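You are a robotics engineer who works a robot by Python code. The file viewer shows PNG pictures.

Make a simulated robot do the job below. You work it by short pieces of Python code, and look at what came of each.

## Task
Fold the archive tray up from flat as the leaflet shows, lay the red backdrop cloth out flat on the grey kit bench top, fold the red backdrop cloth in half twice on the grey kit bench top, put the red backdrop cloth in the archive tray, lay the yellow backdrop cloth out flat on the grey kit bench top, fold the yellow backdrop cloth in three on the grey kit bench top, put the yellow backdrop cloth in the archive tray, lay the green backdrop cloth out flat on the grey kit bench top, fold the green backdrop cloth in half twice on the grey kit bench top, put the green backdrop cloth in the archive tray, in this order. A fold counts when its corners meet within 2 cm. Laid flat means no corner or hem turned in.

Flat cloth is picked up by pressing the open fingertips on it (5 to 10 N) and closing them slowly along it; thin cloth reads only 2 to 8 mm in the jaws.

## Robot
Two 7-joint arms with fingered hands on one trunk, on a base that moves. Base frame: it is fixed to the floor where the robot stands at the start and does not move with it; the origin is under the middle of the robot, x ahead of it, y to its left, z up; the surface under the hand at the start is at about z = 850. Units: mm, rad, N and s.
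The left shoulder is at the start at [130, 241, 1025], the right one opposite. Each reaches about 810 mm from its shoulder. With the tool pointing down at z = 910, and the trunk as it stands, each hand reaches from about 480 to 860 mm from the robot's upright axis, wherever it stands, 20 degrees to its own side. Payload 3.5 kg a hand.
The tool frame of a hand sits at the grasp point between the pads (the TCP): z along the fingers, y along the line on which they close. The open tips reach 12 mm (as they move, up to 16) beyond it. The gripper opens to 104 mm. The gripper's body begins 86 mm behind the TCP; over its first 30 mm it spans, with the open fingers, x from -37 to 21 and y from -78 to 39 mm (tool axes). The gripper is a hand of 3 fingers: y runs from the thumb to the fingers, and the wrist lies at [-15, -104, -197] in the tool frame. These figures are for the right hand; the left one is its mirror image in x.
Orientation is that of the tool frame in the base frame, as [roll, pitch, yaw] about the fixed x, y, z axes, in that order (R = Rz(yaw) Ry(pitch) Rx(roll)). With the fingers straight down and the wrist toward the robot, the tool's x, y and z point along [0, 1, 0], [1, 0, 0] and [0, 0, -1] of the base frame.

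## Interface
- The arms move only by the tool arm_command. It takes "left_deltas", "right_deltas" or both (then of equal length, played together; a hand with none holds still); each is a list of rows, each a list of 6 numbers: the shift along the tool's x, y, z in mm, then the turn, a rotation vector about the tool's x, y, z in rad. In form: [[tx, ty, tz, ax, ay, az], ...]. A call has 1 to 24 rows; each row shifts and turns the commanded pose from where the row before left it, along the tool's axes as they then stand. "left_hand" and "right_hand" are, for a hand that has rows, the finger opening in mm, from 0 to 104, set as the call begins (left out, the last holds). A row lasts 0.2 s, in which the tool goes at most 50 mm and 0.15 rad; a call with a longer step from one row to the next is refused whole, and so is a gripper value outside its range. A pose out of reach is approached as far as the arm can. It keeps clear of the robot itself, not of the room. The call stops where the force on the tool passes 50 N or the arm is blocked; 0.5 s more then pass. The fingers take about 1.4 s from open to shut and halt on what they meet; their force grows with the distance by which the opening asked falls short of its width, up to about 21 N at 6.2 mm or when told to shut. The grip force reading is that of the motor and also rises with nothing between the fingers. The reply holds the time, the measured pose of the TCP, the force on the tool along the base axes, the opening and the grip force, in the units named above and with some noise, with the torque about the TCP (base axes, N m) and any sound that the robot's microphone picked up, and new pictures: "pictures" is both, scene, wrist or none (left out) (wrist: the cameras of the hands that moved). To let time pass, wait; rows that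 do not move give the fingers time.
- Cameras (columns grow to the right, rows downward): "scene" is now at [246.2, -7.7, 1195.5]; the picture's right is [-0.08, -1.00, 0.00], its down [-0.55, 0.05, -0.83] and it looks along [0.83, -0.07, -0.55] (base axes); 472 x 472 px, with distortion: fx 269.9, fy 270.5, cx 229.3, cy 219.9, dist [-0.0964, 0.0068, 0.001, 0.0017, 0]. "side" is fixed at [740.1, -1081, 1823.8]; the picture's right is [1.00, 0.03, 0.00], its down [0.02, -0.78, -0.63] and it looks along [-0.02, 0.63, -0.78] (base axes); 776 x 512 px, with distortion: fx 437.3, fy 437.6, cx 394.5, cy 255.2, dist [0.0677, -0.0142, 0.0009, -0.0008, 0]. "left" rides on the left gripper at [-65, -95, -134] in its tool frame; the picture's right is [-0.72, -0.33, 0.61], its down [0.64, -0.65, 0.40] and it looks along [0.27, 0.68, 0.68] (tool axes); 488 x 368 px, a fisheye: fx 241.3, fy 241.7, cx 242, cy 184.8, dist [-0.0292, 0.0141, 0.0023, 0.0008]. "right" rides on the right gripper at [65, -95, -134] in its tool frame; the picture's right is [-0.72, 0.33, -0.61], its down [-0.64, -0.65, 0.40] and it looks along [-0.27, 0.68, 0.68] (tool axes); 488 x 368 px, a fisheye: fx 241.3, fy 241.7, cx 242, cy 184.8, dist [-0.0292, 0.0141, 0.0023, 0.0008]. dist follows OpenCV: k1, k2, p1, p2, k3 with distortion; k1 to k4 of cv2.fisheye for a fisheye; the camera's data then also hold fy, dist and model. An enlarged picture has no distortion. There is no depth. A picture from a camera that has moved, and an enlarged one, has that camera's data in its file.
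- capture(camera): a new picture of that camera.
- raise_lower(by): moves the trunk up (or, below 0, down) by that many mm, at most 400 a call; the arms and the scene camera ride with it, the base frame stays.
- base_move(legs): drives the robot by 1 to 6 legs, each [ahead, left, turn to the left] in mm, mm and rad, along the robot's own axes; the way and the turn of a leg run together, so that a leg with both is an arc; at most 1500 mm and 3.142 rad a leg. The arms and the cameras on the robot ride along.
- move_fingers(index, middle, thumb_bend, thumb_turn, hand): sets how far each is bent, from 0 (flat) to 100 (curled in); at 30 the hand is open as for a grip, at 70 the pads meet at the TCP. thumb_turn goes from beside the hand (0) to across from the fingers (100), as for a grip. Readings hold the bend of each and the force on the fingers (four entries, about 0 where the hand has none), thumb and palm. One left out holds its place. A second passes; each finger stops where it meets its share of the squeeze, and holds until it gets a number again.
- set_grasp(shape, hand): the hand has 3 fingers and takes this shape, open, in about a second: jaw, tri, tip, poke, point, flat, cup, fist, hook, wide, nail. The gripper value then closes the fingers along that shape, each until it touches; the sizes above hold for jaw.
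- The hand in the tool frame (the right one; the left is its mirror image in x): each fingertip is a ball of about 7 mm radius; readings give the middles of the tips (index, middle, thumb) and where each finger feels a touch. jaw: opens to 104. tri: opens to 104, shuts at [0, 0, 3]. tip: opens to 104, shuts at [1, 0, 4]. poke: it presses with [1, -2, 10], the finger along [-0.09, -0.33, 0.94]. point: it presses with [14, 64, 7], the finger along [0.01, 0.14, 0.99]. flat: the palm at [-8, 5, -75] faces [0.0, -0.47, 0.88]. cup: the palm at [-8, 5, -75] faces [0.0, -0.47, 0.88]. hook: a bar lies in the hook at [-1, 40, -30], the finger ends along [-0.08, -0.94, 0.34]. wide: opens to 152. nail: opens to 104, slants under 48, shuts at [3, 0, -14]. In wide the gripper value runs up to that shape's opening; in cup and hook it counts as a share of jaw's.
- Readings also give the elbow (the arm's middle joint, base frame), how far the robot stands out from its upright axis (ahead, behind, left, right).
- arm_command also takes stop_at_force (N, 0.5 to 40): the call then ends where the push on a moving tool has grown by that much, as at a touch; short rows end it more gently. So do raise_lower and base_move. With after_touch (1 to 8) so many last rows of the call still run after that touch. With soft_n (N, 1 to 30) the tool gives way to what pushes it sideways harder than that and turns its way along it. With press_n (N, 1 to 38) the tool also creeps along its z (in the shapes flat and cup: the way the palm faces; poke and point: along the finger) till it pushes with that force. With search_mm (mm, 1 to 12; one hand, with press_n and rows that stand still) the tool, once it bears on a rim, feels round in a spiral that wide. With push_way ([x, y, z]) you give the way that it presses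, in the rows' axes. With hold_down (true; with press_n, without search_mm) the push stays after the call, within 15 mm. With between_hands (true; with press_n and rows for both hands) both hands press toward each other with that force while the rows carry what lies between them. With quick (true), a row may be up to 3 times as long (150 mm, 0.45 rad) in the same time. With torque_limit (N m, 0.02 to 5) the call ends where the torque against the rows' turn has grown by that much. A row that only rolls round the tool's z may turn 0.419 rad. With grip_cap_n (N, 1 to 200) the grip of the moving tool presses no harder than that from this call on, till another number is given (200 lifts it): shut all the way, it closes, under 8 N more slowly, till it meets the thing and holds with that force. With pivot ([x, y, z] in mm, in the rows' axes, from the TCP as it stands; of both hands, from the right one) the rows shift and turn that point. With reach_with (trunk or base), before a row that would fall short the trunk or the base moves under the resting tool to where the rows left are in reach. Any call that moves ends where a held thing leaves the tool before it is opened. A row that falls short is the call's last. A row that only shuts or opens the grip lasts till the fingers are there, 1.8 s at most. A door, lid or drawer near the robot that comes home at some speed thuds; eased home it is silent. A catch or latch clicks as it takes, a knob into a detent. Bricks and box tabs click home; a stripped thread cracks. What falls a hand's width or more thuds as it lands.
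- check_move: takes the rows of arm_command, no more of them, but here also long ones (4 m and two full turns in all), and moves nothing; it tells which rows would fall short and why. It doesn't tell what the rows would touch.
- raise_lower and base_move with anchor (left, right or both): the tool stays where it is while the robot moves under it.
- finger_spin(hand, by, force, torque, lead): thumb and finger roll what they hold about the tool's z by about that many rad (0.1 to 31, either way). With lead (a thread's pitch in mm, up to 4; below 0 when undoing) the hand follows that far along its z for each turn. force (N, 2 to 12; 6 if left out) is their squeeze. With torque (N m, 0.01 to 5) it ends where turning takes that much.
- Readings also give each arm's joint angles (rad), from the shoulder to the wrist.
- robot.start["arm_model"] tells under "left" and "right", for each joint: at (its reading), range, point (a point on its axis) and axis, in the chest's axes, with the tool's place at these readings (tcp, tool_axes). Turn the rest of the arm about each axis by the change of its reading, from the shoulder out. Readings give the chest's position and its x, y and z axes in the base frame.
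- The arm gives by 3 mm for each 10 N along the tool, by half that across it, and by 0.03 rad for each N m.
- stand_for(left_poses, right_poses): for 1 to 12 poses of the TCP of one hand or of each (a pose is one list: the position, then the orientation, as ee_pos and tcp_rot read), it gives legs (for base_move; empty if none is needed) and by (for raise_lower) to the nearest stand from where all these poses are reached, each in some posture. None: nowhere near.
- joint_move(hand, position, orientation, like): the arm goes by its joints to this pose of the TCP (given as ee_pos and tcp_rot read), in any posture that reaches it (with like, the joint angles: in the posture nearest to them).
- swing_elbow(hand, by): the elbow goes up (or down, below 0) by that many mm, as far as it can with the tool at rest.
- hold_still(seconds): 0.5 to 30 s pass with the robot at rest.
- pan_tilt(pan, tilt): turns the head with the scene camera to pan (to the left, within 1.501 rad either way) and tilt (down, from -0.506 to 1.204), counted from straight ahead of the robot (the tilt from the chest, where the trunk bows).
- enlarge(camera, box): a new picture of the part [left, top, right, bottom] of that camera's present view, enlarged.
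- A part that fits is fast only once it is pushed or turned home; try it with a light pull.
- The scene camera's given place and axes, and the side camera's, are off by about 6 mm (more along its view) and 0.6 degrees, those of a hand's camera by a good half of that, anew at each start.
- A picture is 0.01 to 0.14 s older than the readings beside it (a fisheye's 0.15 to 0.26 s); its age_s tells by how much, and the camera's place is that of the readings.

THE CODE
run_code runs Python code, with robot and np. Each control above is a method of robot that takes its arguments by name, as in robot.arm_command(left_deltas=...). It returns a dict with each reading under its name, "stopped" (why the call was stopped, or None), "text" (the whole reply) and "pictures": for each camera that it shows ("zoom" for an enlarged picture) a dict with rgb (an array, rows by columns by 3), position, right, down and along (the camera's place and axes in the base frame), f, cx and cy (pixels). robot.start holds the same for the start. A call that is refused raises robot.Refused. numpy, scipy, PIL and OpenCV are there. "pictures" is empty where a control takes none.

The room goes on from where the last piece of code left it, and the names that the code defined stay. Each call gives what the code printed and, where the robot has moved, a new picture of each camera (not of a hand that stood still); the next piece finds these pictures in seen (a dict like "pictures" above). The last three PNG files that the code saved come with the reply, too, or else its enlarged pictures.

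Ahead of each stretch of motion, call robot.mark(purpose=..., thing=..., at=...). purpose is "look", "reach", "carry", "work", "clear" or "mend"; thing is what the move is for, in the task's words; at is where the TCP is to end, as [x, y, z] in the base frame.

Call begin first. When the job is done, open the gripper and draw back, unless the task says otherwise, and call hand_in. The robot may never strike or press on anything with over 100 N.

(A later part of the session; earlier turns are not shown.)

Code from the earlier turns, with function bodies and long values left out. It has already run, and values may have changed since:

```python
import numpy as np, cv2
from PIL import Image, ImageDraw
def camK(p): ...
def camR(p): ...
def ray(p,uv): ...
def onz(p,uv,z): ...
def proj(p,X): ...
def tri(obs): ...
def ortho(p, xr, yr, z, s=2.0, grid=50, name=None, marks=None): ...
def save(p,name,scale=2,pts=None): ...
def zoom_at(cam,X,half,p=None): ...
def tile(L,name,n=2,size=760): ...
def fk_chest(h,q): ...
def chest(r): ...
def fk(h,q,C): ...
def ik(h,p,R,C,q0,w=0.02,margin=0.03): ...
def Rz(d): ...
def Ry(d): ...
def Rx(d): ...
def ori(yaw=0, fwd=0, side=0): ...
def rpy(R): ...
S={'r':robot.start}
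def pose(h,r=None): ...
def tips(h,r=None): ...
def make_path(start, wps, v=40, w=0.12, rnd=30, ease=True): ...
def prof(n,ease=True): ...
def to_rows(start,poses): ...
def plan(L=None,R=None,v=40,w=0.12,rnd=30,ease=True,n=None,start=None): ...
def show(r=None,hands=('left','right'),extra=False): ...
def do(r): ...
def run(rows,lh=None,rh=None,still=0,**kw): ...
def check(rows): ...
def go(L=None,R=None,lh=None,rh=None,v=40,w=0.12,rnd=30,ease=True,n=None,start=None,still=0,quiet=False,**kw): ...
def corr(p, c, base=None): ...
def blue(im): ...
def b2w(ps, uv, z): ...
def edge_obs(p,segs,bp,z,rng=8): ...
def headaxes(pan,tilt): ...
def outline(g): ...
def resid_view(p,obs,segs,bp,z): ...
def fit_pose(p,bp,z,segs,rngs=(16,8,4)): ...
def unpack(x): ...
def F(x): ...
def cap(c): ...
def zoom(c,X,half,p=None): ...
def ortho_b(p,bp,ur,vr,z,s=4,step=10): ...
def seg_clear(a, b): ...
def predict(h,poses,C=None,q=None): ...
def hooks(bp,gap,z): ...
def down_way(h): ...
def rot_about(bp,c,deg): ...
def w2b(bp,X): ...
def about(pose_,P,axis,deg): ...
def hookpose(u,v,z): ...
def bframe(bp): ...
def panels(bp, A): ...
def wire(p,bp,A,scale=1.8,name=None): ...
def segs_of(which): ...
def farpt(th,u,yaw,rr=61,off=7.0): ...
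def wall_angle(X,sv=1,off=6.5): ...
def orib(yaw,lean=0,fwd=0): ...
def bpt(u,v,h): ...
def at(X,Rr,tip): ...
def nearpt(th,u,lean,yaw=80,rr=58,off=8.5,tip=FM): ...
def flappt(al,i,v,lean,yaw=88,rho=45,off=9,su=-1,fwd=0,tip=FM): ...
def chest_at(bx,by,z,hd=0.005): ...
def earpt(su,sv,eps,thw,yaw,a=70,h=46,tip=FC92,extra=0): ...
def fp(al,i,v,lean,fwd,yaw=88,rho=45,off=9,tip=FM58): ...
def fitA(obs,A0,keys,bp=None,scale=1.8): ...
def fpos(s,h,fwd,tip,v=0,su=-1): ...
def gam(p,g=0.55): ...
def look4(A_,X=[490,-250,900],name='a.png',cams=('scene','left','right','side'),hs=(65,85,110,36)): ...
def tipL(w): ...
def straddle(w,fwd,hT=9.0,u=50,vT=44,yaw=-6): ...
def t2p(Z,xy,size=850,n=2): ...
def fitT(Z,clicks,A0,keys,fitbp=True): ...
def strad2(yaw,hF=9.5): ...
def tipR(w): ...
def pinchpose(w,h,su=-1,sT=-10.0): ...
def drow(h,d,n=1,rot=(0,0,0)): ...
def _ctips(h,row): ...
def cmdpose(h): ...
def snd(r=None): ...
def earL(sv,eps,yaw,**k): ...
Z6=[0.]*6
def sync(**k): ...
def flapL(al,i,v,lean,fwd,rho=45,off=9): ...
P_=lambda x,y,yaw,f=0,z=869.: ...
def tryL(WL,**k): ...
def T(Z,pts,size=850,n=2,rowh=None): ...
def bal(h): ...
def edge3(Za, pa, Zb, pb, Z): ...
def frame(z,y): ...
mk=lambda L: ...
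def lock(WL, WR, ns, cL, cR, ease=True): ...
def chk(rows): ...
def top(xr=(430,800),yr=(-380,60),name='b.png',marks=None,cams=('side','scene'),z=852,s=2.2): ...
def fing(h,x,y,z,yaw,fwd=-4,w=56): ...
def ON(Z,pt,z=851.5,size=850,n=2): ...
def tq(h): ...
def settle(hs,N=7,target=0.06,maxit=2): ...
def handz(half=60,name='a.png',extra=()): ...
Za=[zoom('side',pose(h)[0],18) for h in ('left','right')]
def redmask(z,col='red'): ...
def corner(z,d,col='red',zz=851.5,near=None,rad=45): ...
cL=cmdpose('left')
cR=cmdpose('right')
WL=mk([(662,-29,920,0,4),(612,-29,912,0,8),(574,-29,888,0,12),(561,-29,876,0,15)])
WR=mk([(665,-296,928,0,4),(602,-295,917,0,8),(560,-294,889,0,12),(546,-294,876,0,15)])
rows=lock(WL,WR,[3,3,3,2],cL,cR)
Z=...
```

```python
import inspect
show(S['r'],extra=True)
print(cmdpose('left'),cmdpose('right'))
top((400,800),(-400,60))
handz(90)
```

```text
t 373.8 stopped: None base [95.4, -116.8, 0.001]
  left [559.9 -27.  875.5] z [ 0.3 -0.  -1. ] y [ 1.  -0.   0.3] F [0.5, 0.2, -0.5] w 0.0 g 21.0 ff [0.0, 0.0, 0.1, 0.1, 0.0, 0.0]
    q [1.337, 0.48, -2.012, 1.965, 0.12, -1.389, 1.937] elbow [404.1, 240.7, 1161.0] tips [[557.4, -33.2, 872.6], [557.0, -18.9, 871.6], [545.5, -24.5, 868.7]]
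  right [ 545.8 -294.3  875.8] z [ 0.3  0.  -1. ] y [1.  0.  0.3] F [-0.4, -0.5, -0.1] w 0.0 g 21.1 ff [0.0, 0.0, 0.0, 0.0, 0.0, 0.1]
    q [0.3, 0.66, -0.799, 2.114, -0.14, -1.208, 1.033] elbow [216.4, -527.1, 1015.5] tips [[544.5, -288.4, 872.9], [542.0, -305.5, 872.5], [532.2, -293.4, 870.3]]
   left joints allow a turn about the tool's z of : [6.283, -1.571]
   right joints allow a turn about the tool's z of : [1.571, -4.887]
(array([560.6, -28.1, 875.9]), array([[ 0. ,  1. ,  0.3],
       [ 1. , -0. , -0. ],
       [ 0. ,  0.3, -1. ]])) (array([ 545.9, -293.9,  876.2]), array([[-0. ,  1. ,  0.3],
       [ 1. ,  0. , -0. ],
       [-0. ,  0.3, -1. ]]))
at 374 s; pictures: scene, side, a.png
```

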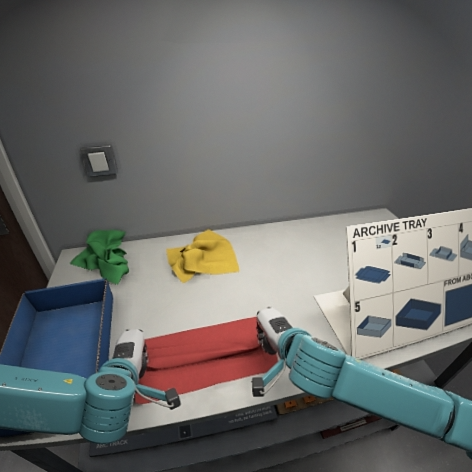

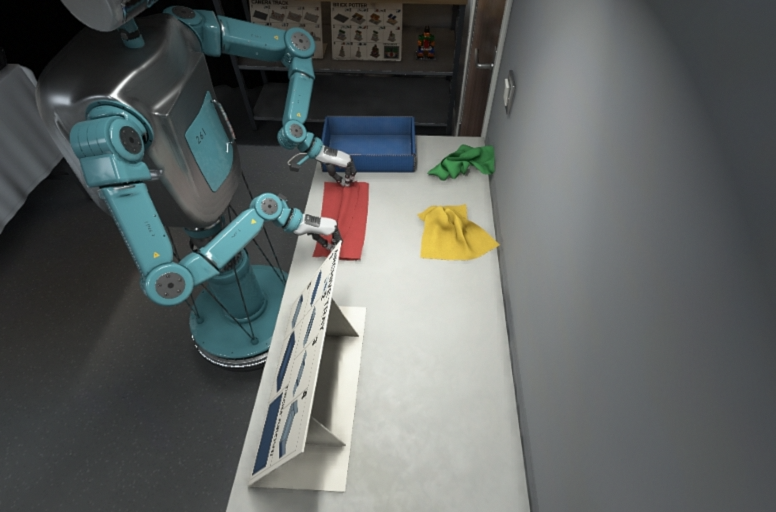

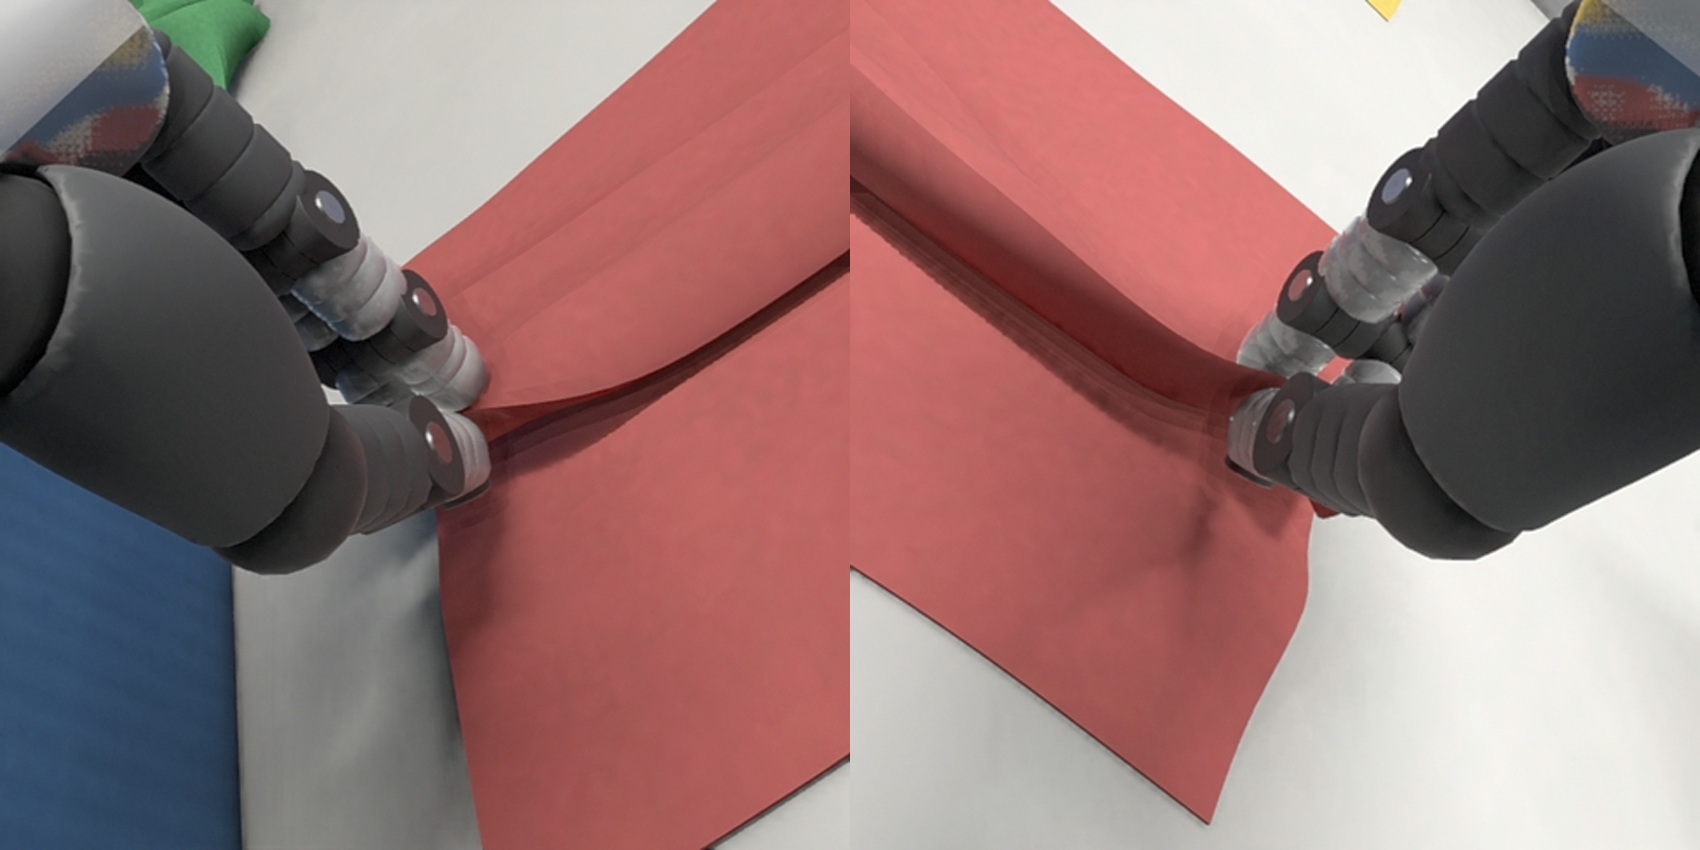

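```python
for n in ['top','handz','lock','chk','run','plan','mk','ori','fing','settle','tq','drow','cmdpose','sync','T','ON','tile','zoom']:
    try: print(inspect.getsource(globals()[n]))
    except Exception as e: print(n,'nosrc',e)
Z=[zoom('side',(560,-300,860),40),zoom('side',(560,-40,860),40),zoom('scene',(560,-160,860),90),zoom('side',(560,-160,860),70)]
tile([z['rgb'] for z in Z],'a.png',2,850)
```

```text
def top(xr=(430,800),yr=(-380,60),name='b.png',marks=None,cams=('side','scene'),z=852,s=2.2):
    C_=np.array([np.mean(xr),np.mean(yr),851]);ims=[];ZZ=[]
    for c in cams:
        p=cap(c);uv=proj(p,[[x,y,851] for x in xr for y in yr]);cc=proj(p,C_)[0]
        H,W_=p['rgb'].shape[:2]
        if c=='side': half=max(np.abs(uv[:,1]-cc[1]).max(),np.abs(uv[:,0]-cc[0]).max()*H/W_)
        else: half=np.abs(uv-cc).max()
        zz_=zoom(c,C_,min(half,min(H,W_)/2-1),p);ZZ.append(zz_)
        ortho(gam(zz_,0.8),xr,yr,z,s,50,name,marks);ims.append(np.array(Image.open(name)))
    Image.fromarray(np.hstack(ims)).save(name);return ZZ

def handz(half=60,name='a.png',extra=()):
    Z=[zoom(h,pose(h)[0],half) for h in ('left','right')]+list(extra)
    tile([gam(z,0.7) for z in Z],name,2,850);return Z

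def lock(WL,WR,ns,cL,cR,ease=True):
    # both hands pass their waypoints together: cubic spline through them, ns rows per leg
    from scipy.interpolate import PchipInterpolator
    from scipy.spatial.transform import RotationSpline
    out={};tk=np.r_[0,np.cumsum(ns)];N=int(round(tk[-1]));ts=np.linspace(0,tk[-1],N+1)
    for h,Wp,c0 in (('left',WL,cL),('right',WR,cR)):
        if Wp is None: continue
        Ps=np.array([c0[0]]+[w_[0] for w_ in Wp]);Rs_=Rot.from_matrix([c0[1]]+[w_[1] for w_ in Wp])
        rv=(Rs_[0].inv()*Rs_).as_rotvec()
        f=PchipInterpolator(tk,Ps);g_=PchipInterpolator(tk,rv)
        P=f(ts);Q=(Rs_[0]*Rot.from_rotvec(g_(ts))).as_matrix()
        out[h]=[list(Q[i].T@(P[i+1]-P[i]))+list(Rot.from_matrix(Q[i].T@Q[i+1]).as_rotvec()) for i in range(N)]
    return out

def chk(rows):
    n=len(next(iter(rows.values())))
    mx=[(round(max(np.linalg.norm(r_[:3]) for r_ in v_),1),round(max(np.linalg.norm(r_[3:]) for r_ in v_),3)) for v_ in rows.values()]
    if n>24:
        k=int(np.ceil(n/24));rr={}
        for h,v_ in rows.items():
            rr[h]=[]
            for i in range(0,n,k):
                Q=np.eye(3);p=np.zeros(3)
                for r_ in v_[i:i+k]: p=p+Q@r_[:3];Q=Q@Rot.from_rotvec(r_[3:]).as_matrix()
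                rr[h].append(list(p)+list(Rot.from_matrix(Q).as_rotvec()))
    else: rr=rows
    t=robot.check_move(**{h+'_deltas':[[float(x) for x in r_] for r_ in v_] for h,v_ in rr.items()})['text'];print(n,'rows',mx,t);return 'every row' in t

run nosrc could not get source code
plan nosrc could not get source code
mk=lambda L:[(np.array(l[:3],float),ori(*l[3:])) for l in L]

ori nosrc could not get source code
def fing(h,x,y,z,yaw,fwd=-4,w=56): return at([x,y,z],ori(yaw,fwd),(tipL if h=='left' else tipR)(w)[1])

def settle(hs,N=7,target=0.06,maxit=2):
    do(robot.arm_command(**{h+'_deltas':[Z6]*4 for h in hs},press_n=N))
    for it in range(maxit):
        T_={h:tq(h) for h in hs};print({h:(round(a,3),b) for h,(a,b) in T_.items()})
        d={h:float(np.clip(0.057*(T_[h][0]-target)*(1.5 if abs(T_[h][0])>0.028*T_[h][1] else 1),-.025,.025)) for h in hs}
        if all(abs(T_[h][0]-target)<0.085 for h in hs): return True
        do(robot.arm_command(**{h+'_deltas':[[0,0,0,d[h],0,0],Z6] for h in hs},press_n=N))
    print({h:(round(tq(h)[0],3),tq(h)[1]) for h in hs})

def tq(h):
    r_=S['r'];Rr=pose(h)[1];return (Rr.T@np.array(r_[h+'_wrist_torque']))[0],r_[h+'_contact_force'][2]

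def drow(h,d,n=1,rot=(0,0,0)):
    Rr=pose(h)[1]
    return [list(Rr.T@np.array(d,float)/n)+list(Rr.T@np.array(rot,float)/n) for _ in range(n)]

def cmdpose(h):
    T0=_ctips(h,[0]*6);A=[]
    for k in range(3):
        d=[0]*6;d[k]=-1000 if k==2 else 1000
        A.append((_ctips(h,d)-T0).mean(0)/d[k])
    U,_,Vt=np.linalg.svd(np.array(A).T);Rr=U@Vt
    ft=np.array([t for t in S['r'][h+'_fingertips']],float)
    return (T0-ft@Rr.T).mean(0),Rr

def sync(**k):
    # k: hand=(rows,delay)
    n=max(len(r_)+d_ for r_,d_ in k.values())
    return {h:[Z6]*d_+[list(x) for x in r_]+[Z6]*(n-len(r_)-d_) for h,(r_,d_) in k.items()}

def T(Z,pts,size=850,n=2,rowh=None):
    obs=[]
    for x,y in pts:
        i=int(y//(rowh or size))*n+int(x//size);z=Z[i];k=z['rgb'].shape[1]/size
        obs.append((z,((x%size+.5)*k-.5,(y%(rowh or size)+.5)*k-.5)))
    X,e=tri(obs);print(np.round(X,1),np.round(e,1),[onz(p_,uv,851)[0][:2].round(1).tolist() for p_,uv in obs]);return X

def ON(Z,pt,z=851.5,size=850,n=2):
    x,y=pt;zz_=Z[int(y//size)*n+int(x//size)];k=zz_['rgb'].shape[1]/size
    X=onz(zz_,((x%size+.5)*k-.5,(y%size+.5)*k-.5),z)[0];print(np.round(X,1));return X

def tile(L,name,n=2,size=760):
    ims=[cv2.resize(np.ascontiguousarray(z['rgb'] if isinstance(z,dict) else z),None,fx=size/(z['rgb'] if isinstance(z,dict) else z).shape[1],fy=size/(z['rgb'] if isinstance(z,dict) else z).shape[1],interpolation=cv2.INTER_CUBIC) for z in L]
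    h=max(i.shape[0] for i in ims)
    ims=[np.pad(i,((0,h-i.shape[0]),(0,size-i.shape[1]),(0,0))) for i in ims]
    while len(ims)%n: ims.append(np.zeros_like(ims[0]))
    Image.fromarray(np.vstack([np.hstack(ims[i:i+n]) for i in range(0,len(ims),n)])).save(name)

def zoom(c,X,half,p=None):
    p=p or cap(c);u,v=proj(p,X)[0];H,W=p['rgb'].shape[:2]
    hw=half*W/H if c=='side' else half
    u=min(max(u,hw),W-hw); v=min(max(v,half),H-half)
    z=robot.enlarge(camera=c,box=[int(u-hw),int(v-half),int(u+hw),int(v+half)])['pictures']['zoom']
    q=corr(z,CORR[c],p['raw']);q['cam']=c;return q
at 374 s; pictures: a.png
```

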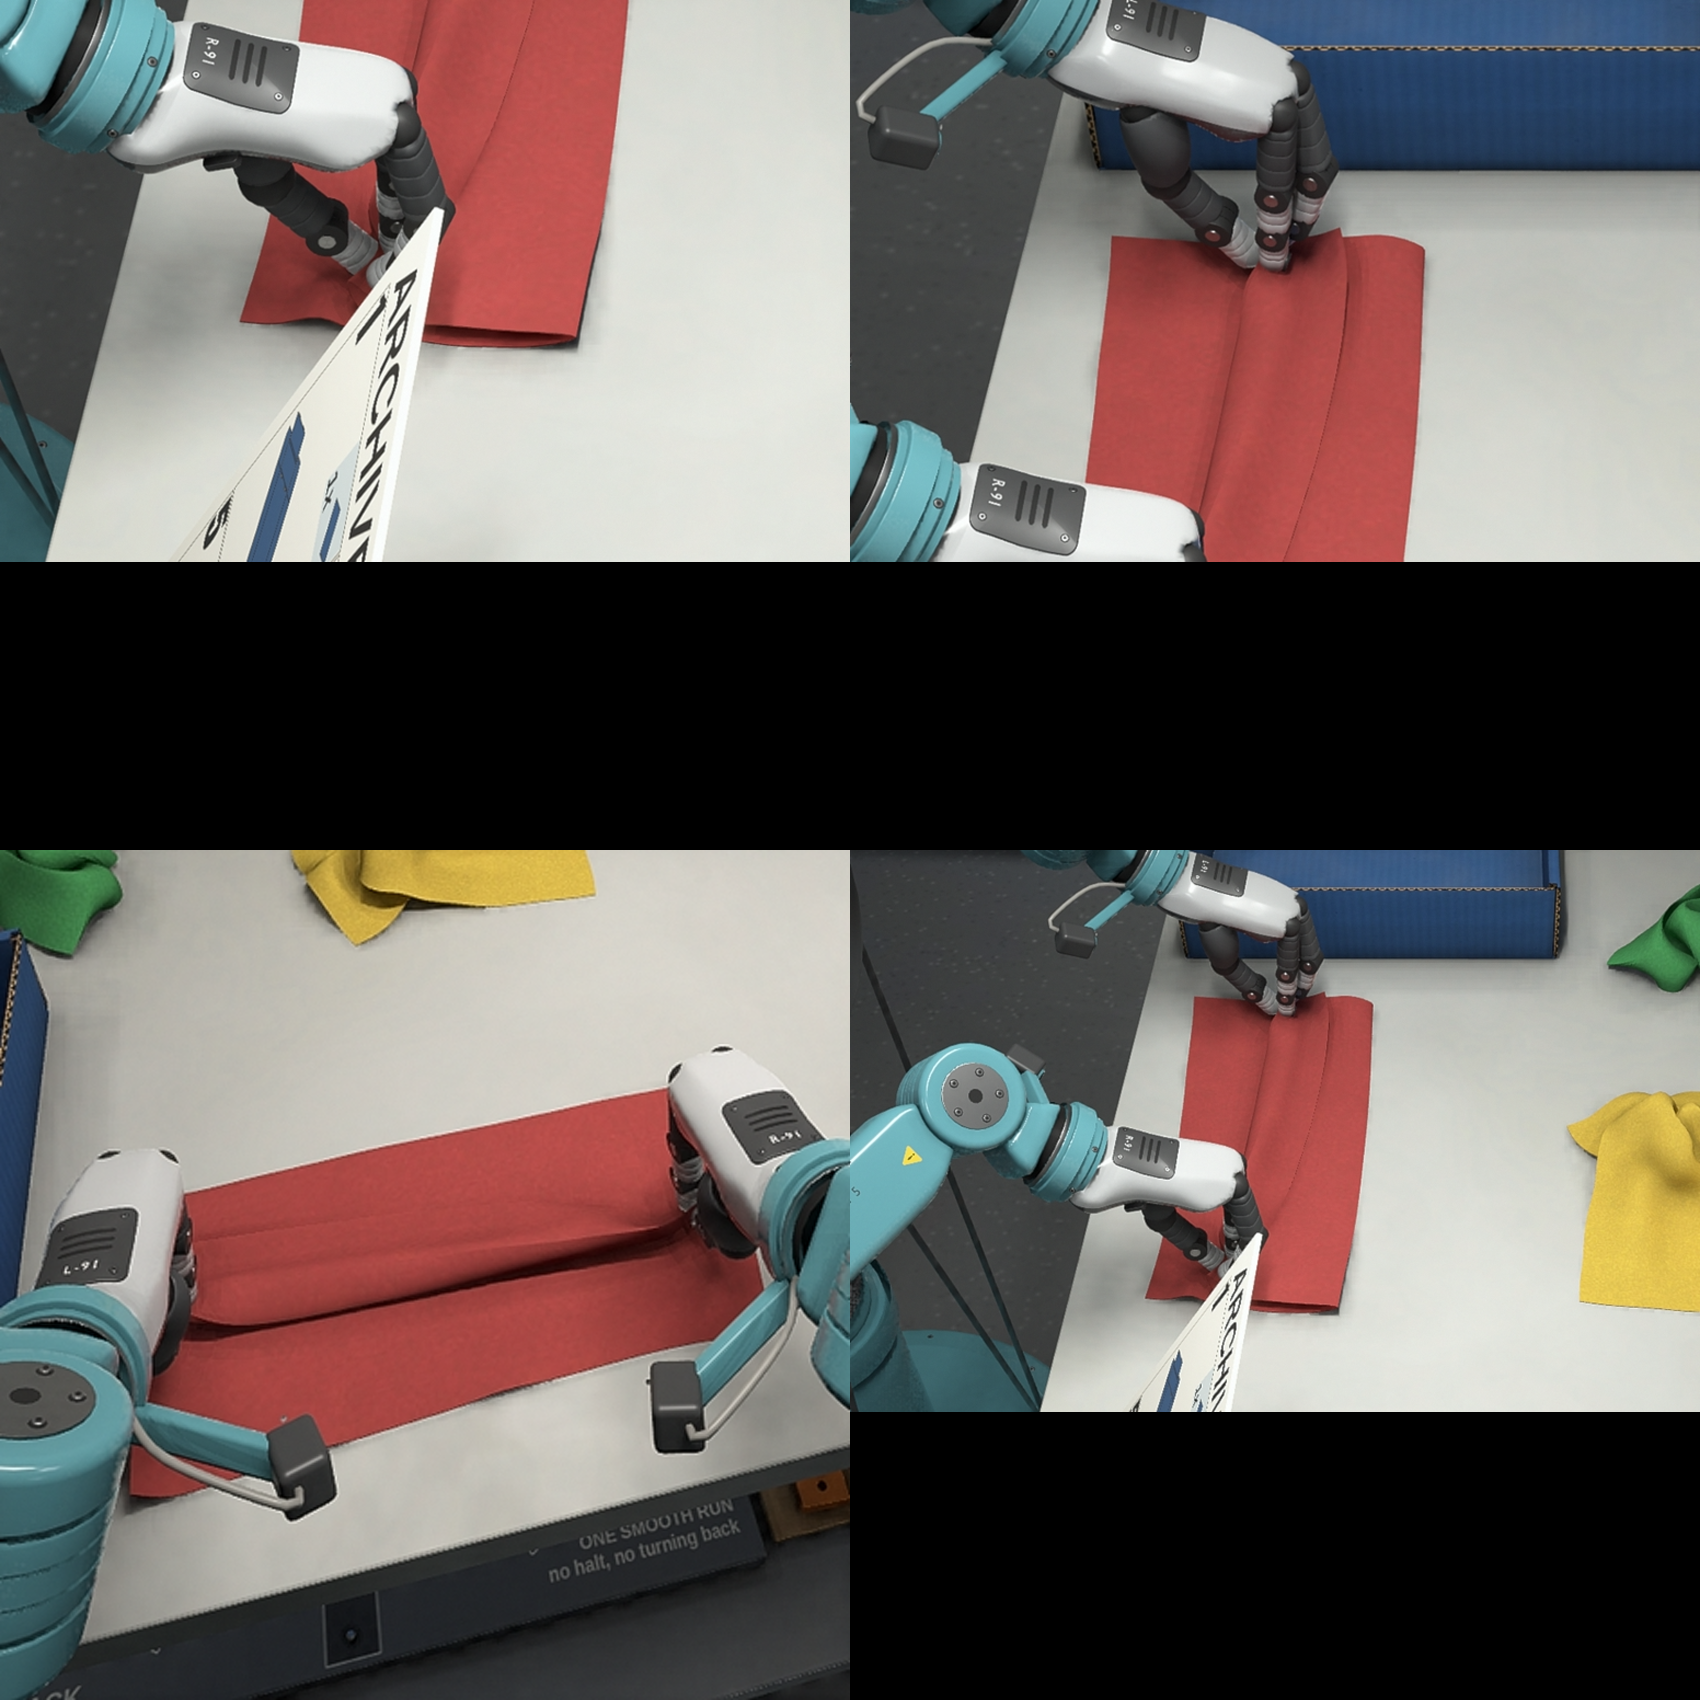

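```python
cL,cR=cmdpose('left'),cmdpose('right')
print(tipL(44),tipR(44))
WL=[(cL[0]+[0,0,1],ori(0,13)),(cL[0]+[2,0,14],ori(0,6)),fing('left',606,-45,884,0,-6,44)]
WR=[(cR[0]+[0,0,1],ori(0,13)),(cR[0]+[2,0,14],ori(0,6)),fing('right',594,-280,884,0,-6,44)]
rows=lock(WL,WR,[3,2,4],cL,cR)
print(WL[-1][0],WR[-1][0])
if chk(rows):
    robot.mark(purpose='clear',thing='red backdrop cloth',at=[float(v) for v in WL[-1][0]])
    run(rows,44,44)
    show(S['r'],extra=True)
    Z=handz(90,extra=[zoom('scene',(560,-160,860),90),zoom('side',(560,-160,860),70)])
```

```text
(array([  0.5, -29.3,   2.6]), array([ 2.7, 29.3,  3.7])) (array([  0. , -29.3,   2.6]), array([-2.7, 29. ,  3.7]))
[577.2 -47.7 890.7] [ 565.5 -277.3  890.7]
9 rows [(np.float64(9.2), np.float64(0.07)), (np.float64(9.0), np.float64(0.07))] every row is in reach
left fingertips at the last pose, as now bent (base frame): [[574.0, -54.0, 889.0], [574.0, -40.0, 888.0], [561.0, -46.0, 889.0]]
right fingertips at the last pose, as now bent (base frame): [[564.0, -272.0, 889.0], [561.0, -289.0, 889.0], [551.0, -277.0, 890.0]]
t 376.1 stopped: None base [95.3, -116.8, 0.001]
  left [578.6 -46.3 890.1] z [-0.1  0.  -1. ] y [ 1.  -0.  -0.1] F [-0.5, -0.2, -0.3] w 43.0 g 0.0 ff [0.1, 0.0, 0.0, 0.1, 0.0, 0.1]
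    q [1.466, 0.41, -1.88, 1.749, 0.738, -1.197, 1.611] elbow [421.0, 219.2, 1196.2] tips [[606.7, -52.5, 883.5], [605.9, -35.0, 883.2], [548.9, -45.7, 889.7]]
  right [ 565.3 -279.4  890.9] z [-0.1 -0.  -1. ] y [ 1.  -0.  -0.1] F [0.1, -0.8, -0.3] w 43.2 g 0.1 ff [0.0, 0.0, 0.0, 0.1, 0.0, 0.0]
    q [0.586, 0.517, -0.757, 1.923, 0.337, -1.525, 0.824] elbow [294.0, -492.2, 1028.8] tips [[593.3, -273.7, 884.2], [593.1, -290.0, 884.0], [535.6, -278.9, 891.6]]
   left joints allow a turn about the tool's z of : [0.873, -1.92]
   right joints allow a turn about the tool's z of : [1.047, -3.491]
at 376 s; pictures: scene, right, left, side, a.png
```

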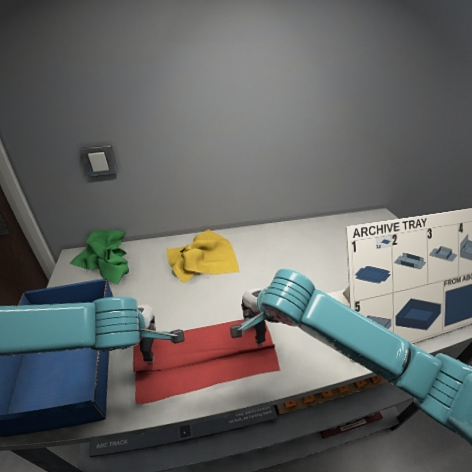

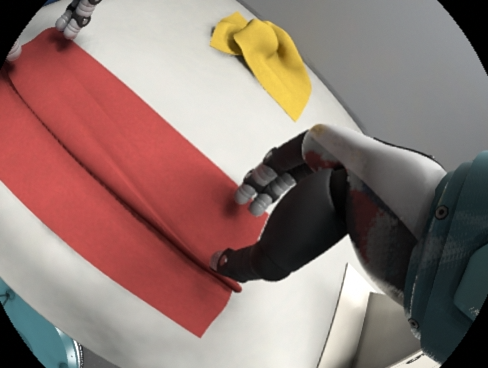

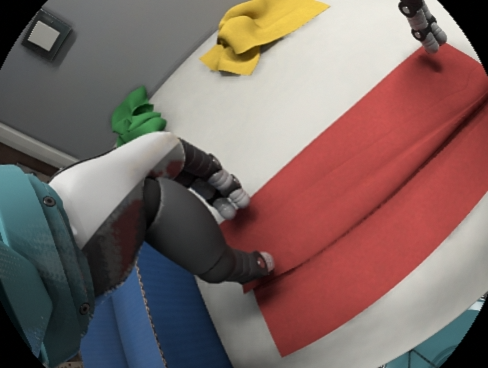

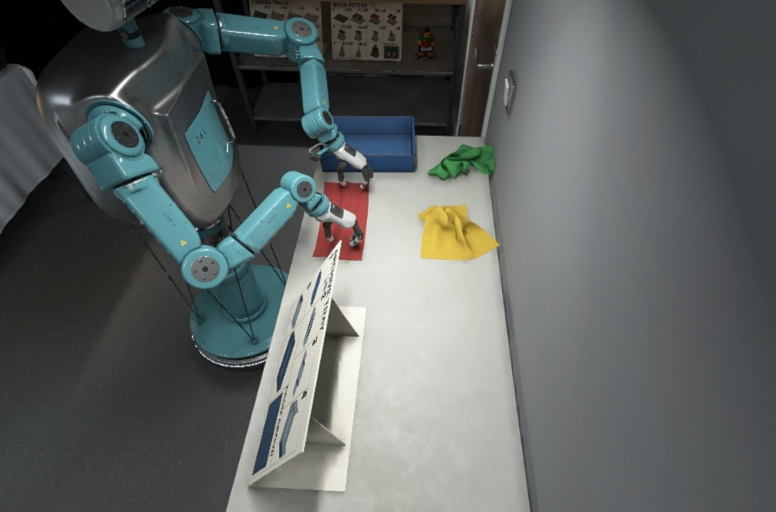

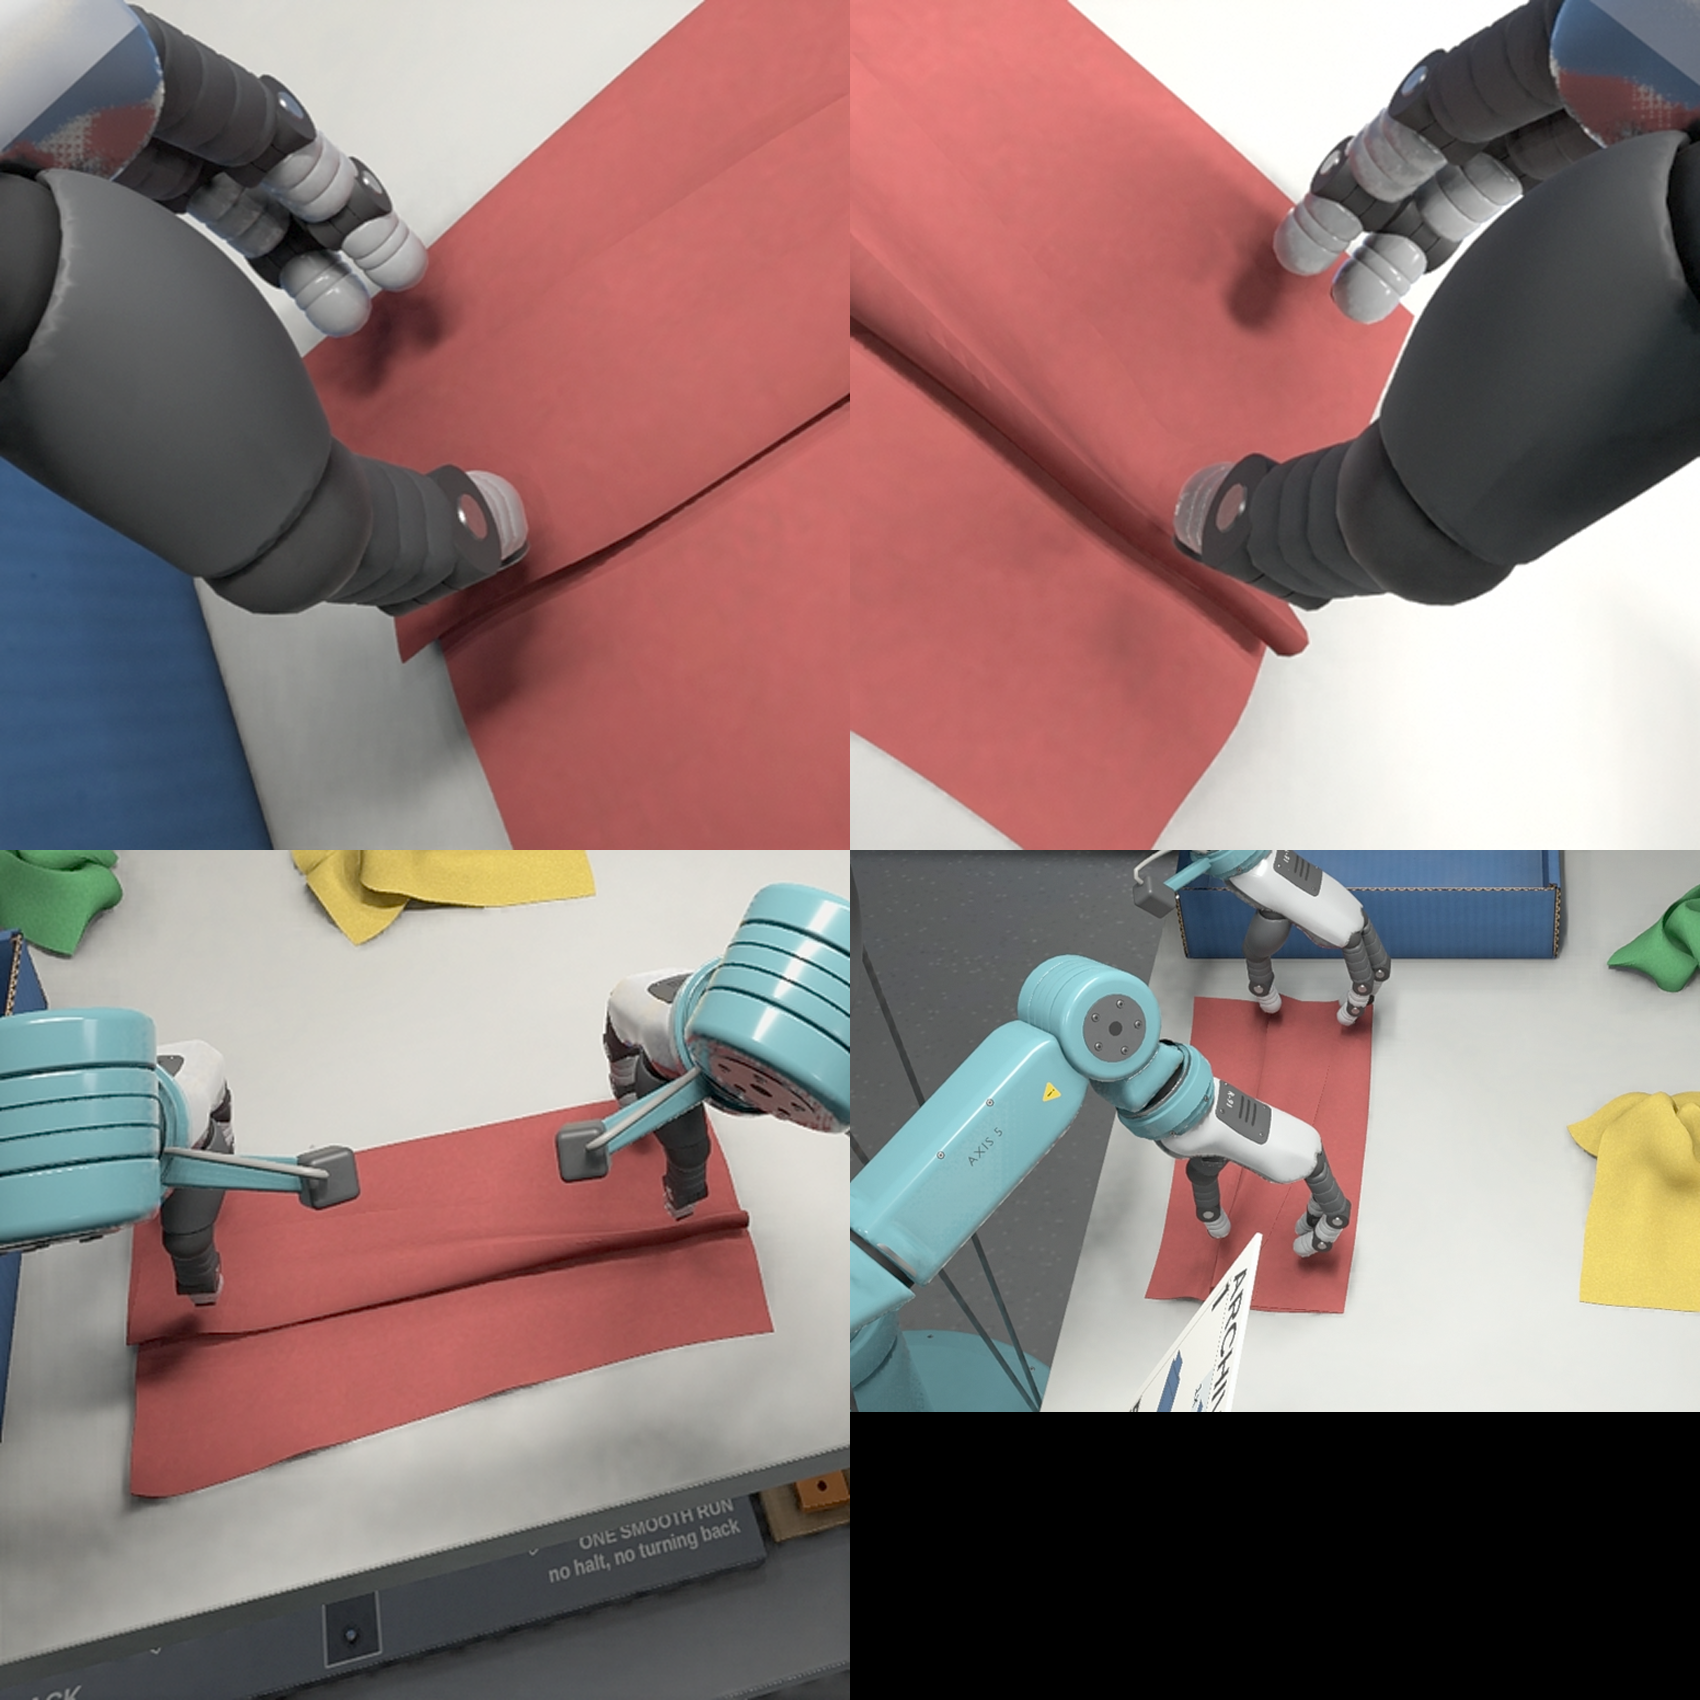

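```python
ZZ=top((450,660),(-340,20),z=857,s=3.2)
Z=[zoom('side',(560,-300,860),24),zoom('side',(560,-40,860),24),zoom('side',(560,-160,860),36),zoom('scene',(540,-290,860),36)]
def enh(z,lo=40,hi=190):
    a=z['rgb'].astype(float);return np.clip((a-lo)/(hi-lo)*255,0,255).astype(np.uint8)
tile([z['rgb'] for z in Z],'a.png',2,850)
```

```text
at 376 s; pictures: a.png
```

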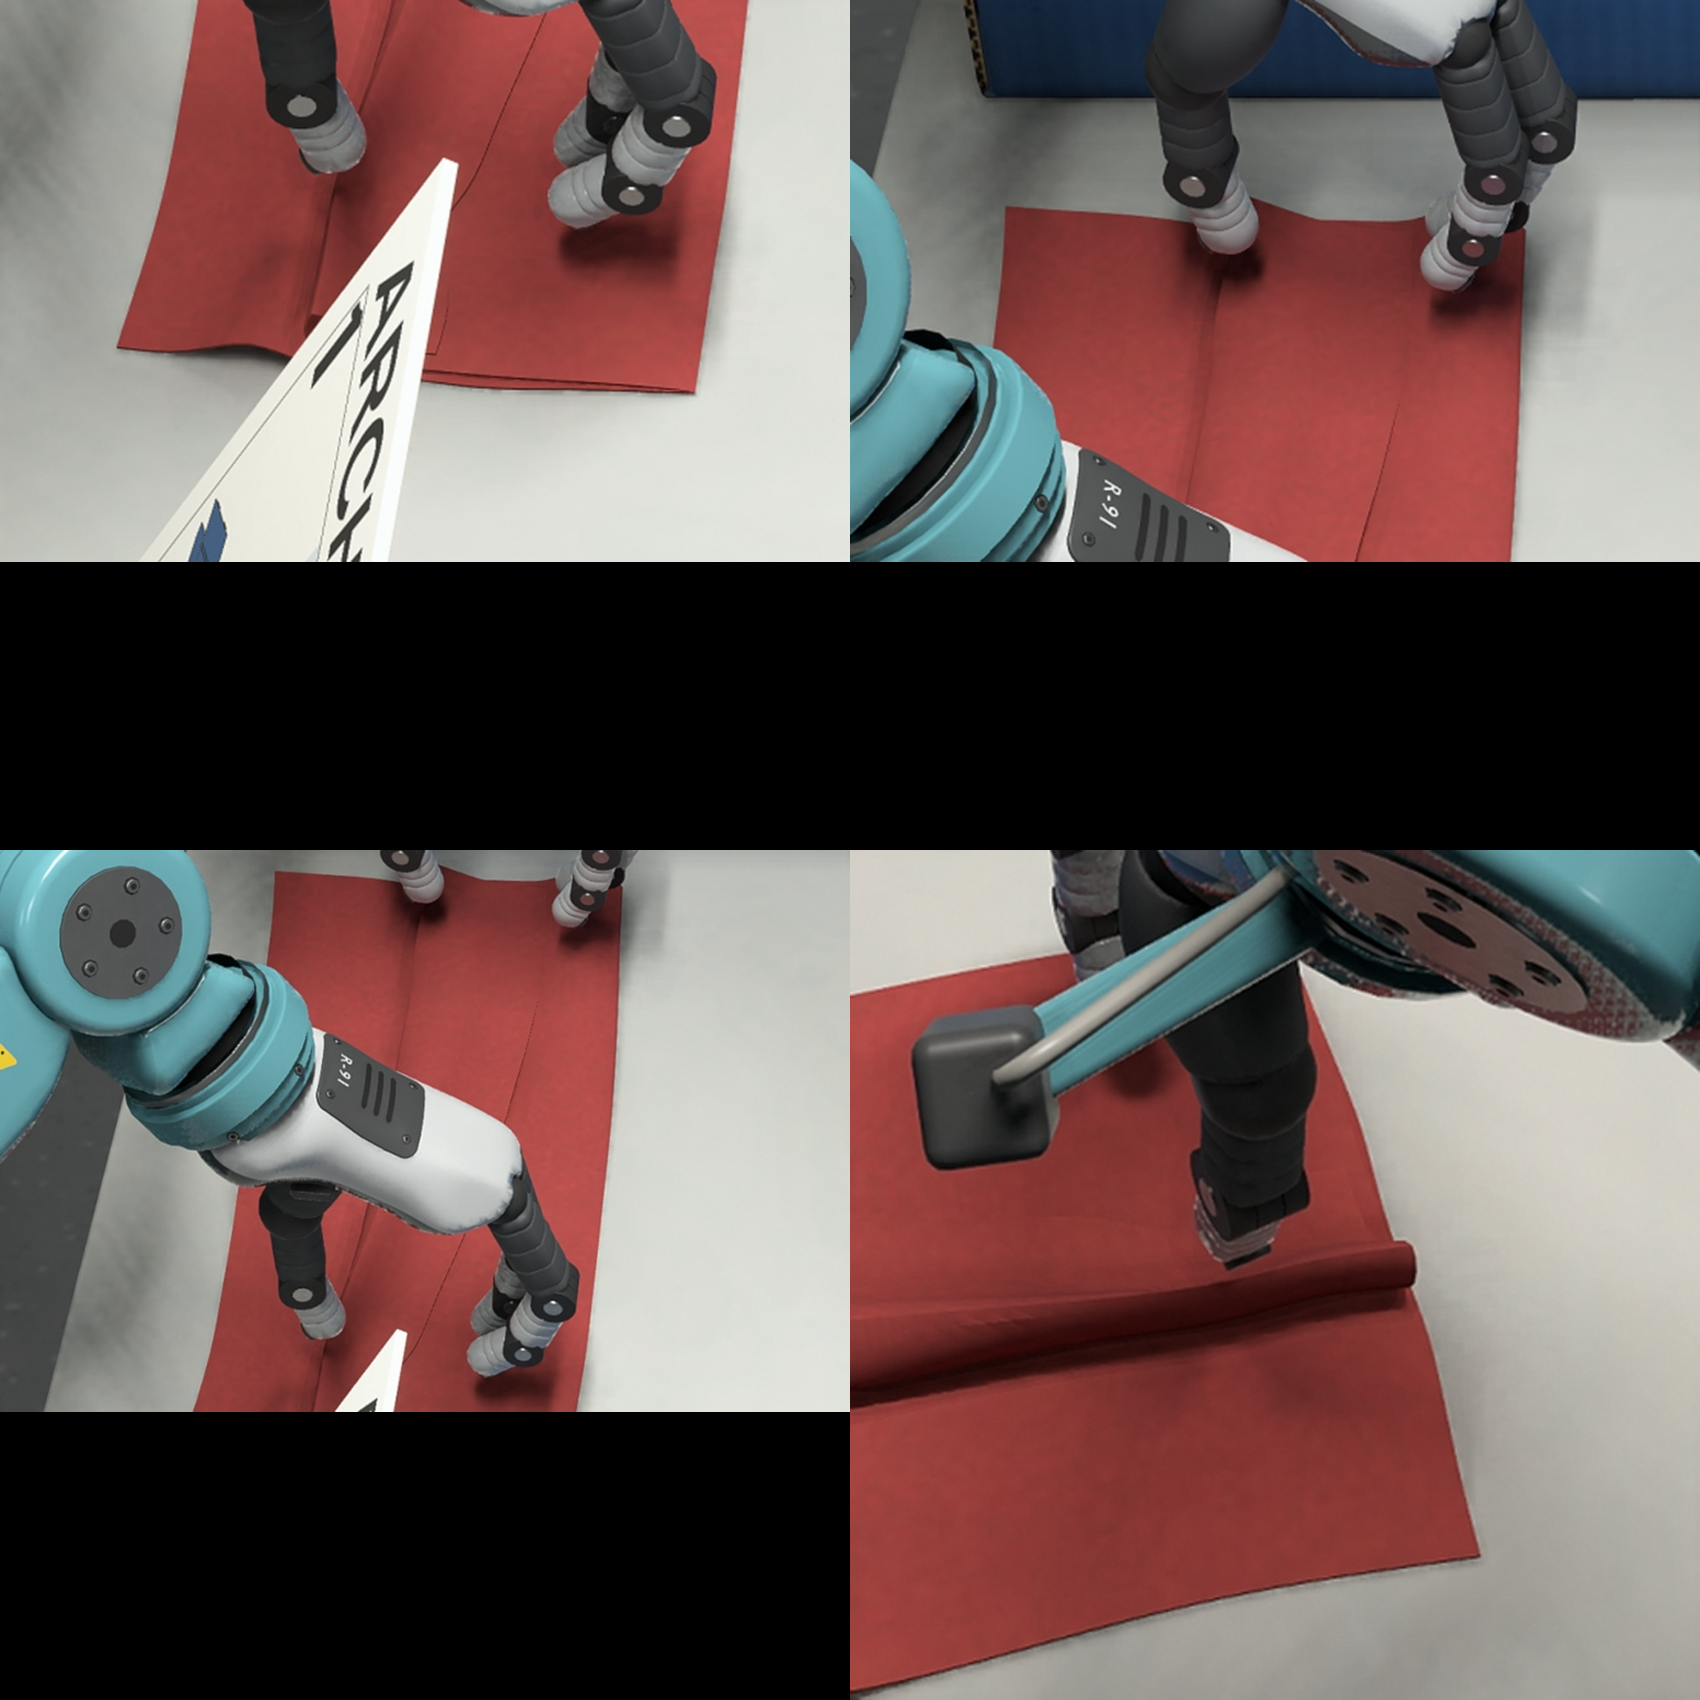

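```python
print('hem edge');
for p in [(437,352),(448,295),(470,190),(540,22),(1357,560),(1400,400)]: ON(Z,p,855)
print('crest')
for p in [(305,322),(322,230),(375,50),(1190,480),(1222,285)]: ON(Z,p,858)
print('fold')
for p in [(695,392),(745,10),(1525,232),(1512,560)]: ON(Z,p,852)
print('near')
for p in [(118,347),(1006,207)]: ON(Z,p,851)
X=T(Z,[(118,347),(1480,1556)]);X=T(Z,[(305,322),(1416,1272)])
Image.open('b.png').save('c.png')
```

```text
hem edge
[ 562.4 -315.8  855. ]
[ 563.2 -298.1  855. ]
[ 565.1 -264.5  855. ]
[ 577.2 -208.2  855. ]
[ 589.8 -138.5  855. ]
[596.4 -78.1 855. ]
crest
[ 530.  -309.8  858. ]
[ 530.6 -280.8  858. ]
[ 536.9 -221.5  858. ]
[ 543.3 -113.   858. ]
[544.2 -37.4 858. ]
fold
[ 625.2 -324.1  852. ]
[ 628.8 -200.   852. ]
[625.5  -7.2 852. ]
[ 630.3 -134.5  852. ]
near
[ 484.  -313.1  851. ]
[478.7   0.5 851. ]
[ 483.4 -312.   849.3] [0.2 0.2] [[484.0, -313.1], [482.5, -311.6]]
[ 531.  -316.1  865.3] [0.7 0.7] [[528.5, -304.2], [537.6, -320.9]]
at 376 s; pictures: none, as the robot has not moved
```

```python
cL,cR=cmdpose('left'),cmdpose('right')
WL=[fing('left',596,-45,870,0,-8,44),fing('left',591,-45,863,0,-8,44)]
WR=[fing('right',568,-280,872,0,-8,44),fing('right',561,-280,863,0,-8,44)]
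rows=lock(WL,WR,[3,2],cL,cR)
if chk(rows):
    robot.mark(purpose='mend',thing='red backdrop cloth (turned-over hem)',at=[float(v) for v in WL[-1][0]+[-68,0,0]])
    run(rows)
    do(robot.arm_command(left_deltas=[Z6]*4,right_deltas=[Z6]*4,press_n=2))
    show(S['r'],extra=True)
    do(robot.arm_command(left_deltas=drow('left',[-24,0,0],4),right_deltas=drow('right',[-16,0,0],4),press_n=2))
    show(S['r'],extra=True)
    Z=handz(90,extra=[zoom('scene',(560,-160,860),90),zoom('side',(560,-160,860),70)])
```

```text
5 rows [(np.float64(6.1), np.float64(0.017)), (np.float64(11.7), np.float64(0.017))] every row is in reach
left fingertips at the last pose, as now bent (base frame): [[590.0, -53.0, 862.0], [590.0, -36.0, 862.0], [532.0, -47.0, 872.0]]
right fingertips at the last pose, as now bent (base frame): [[560.0, -271.0, 863.0], [560.0, -288.0, 863.0], [502.0, -277.0, 872.0]]
t 378.8 stopped: None base [95.4, -116.8, 0.001]
  left [562.  -47.7 867.8] z [-0.1  0.  -1. ] y [ 1.  -0.  -0.1] F [1.5, 0.2, 1.5] w 43.0 g 0.1 ff [0.0, 0.0, 0.1, 0.0, 0.0, 0.0]
    q [1.421, 0.407, -1.89, 1.749, 0.719, -1.194, 1.627] elbow [424.3, 216.1, 1183.0] tips [[589.8, -53.9, 860.2], [589.1, -36.4, 859.9], [532.3, -47.1, 868.5]]
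  right [ 532.6 -278.6  868.7] z [-0.1 -0.  -1. ] y [ 1.   0.  -0.1] F [-0.1, 0.2, -0.1] w 43.2 g 0.1 ff [0.1, 0.0, 0.0, 0.1, 0.0, 0.0]
    q [0.511, 0.555, -0.791, 1.99, 0.312, -1.522, 0.876] elbow [274.5, -501.6, 1025.6] tips [[560.4, -272.8, 861.2], [560.2, -289.1, 861.0], [502.9, -278.2, 870.3]]
   left_mean force : [0.79, 0.31, 0.7]
   right_mean force : [-0.26, -0.2, -0.02]
   left joints allow a turn about the tool's z of : [0.873, -1.92]
   right joints allow a turn about the tool's z of : [1.047, -3.665]
t 380.2 stopped: None base [95.4, -116.8, 0.001]
  left [537.2 -48.2 868.3] z [-0.1  0.  -1. ] y [ 1.  -0.  -0.1] F [-0.1, 0.2, 1.8] w 43.3 g 0.2 ff [0.1, 0.0, 0.0, 0.0, 0.0, 0.0]
    q [1.405, 0.428, -1.894, 1.843, 0.677, -1.251, 1.684] elbow [420.0, 225.2, 1179.9] tips [[565.0, -54.4, 860.7], [564.3, -36.9, 860.4], [507.5, -47.6, 869.0]]
  right [ 514.6 -277.1  868.6] z [-0.1 -0.  -1. ] y [ 1.   0.  -0.1] F [0.2, -0.1, 1.3] w 43.6 g 0.0 ff [0.0, 0.0, 0.0, 0.0, 0.0, 0.1]
    q [0.473, 0.574, -0.794, 2.051, 0.291, -1.539, 0.901] elbow [263.7, -504.4, 1023.9] tips [[542.4, -271.3, 861.1], [542.3, -289.3, 860.8], [484.9, -276.7, 870.2]]
   left joints allow a turn about the tool's z of : [0.873, -2.269]
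   right joints allow a turn about the tool's z of : [0.698, -3.84]
at 380 s; pictures: scene, right, left, side, a.png
```

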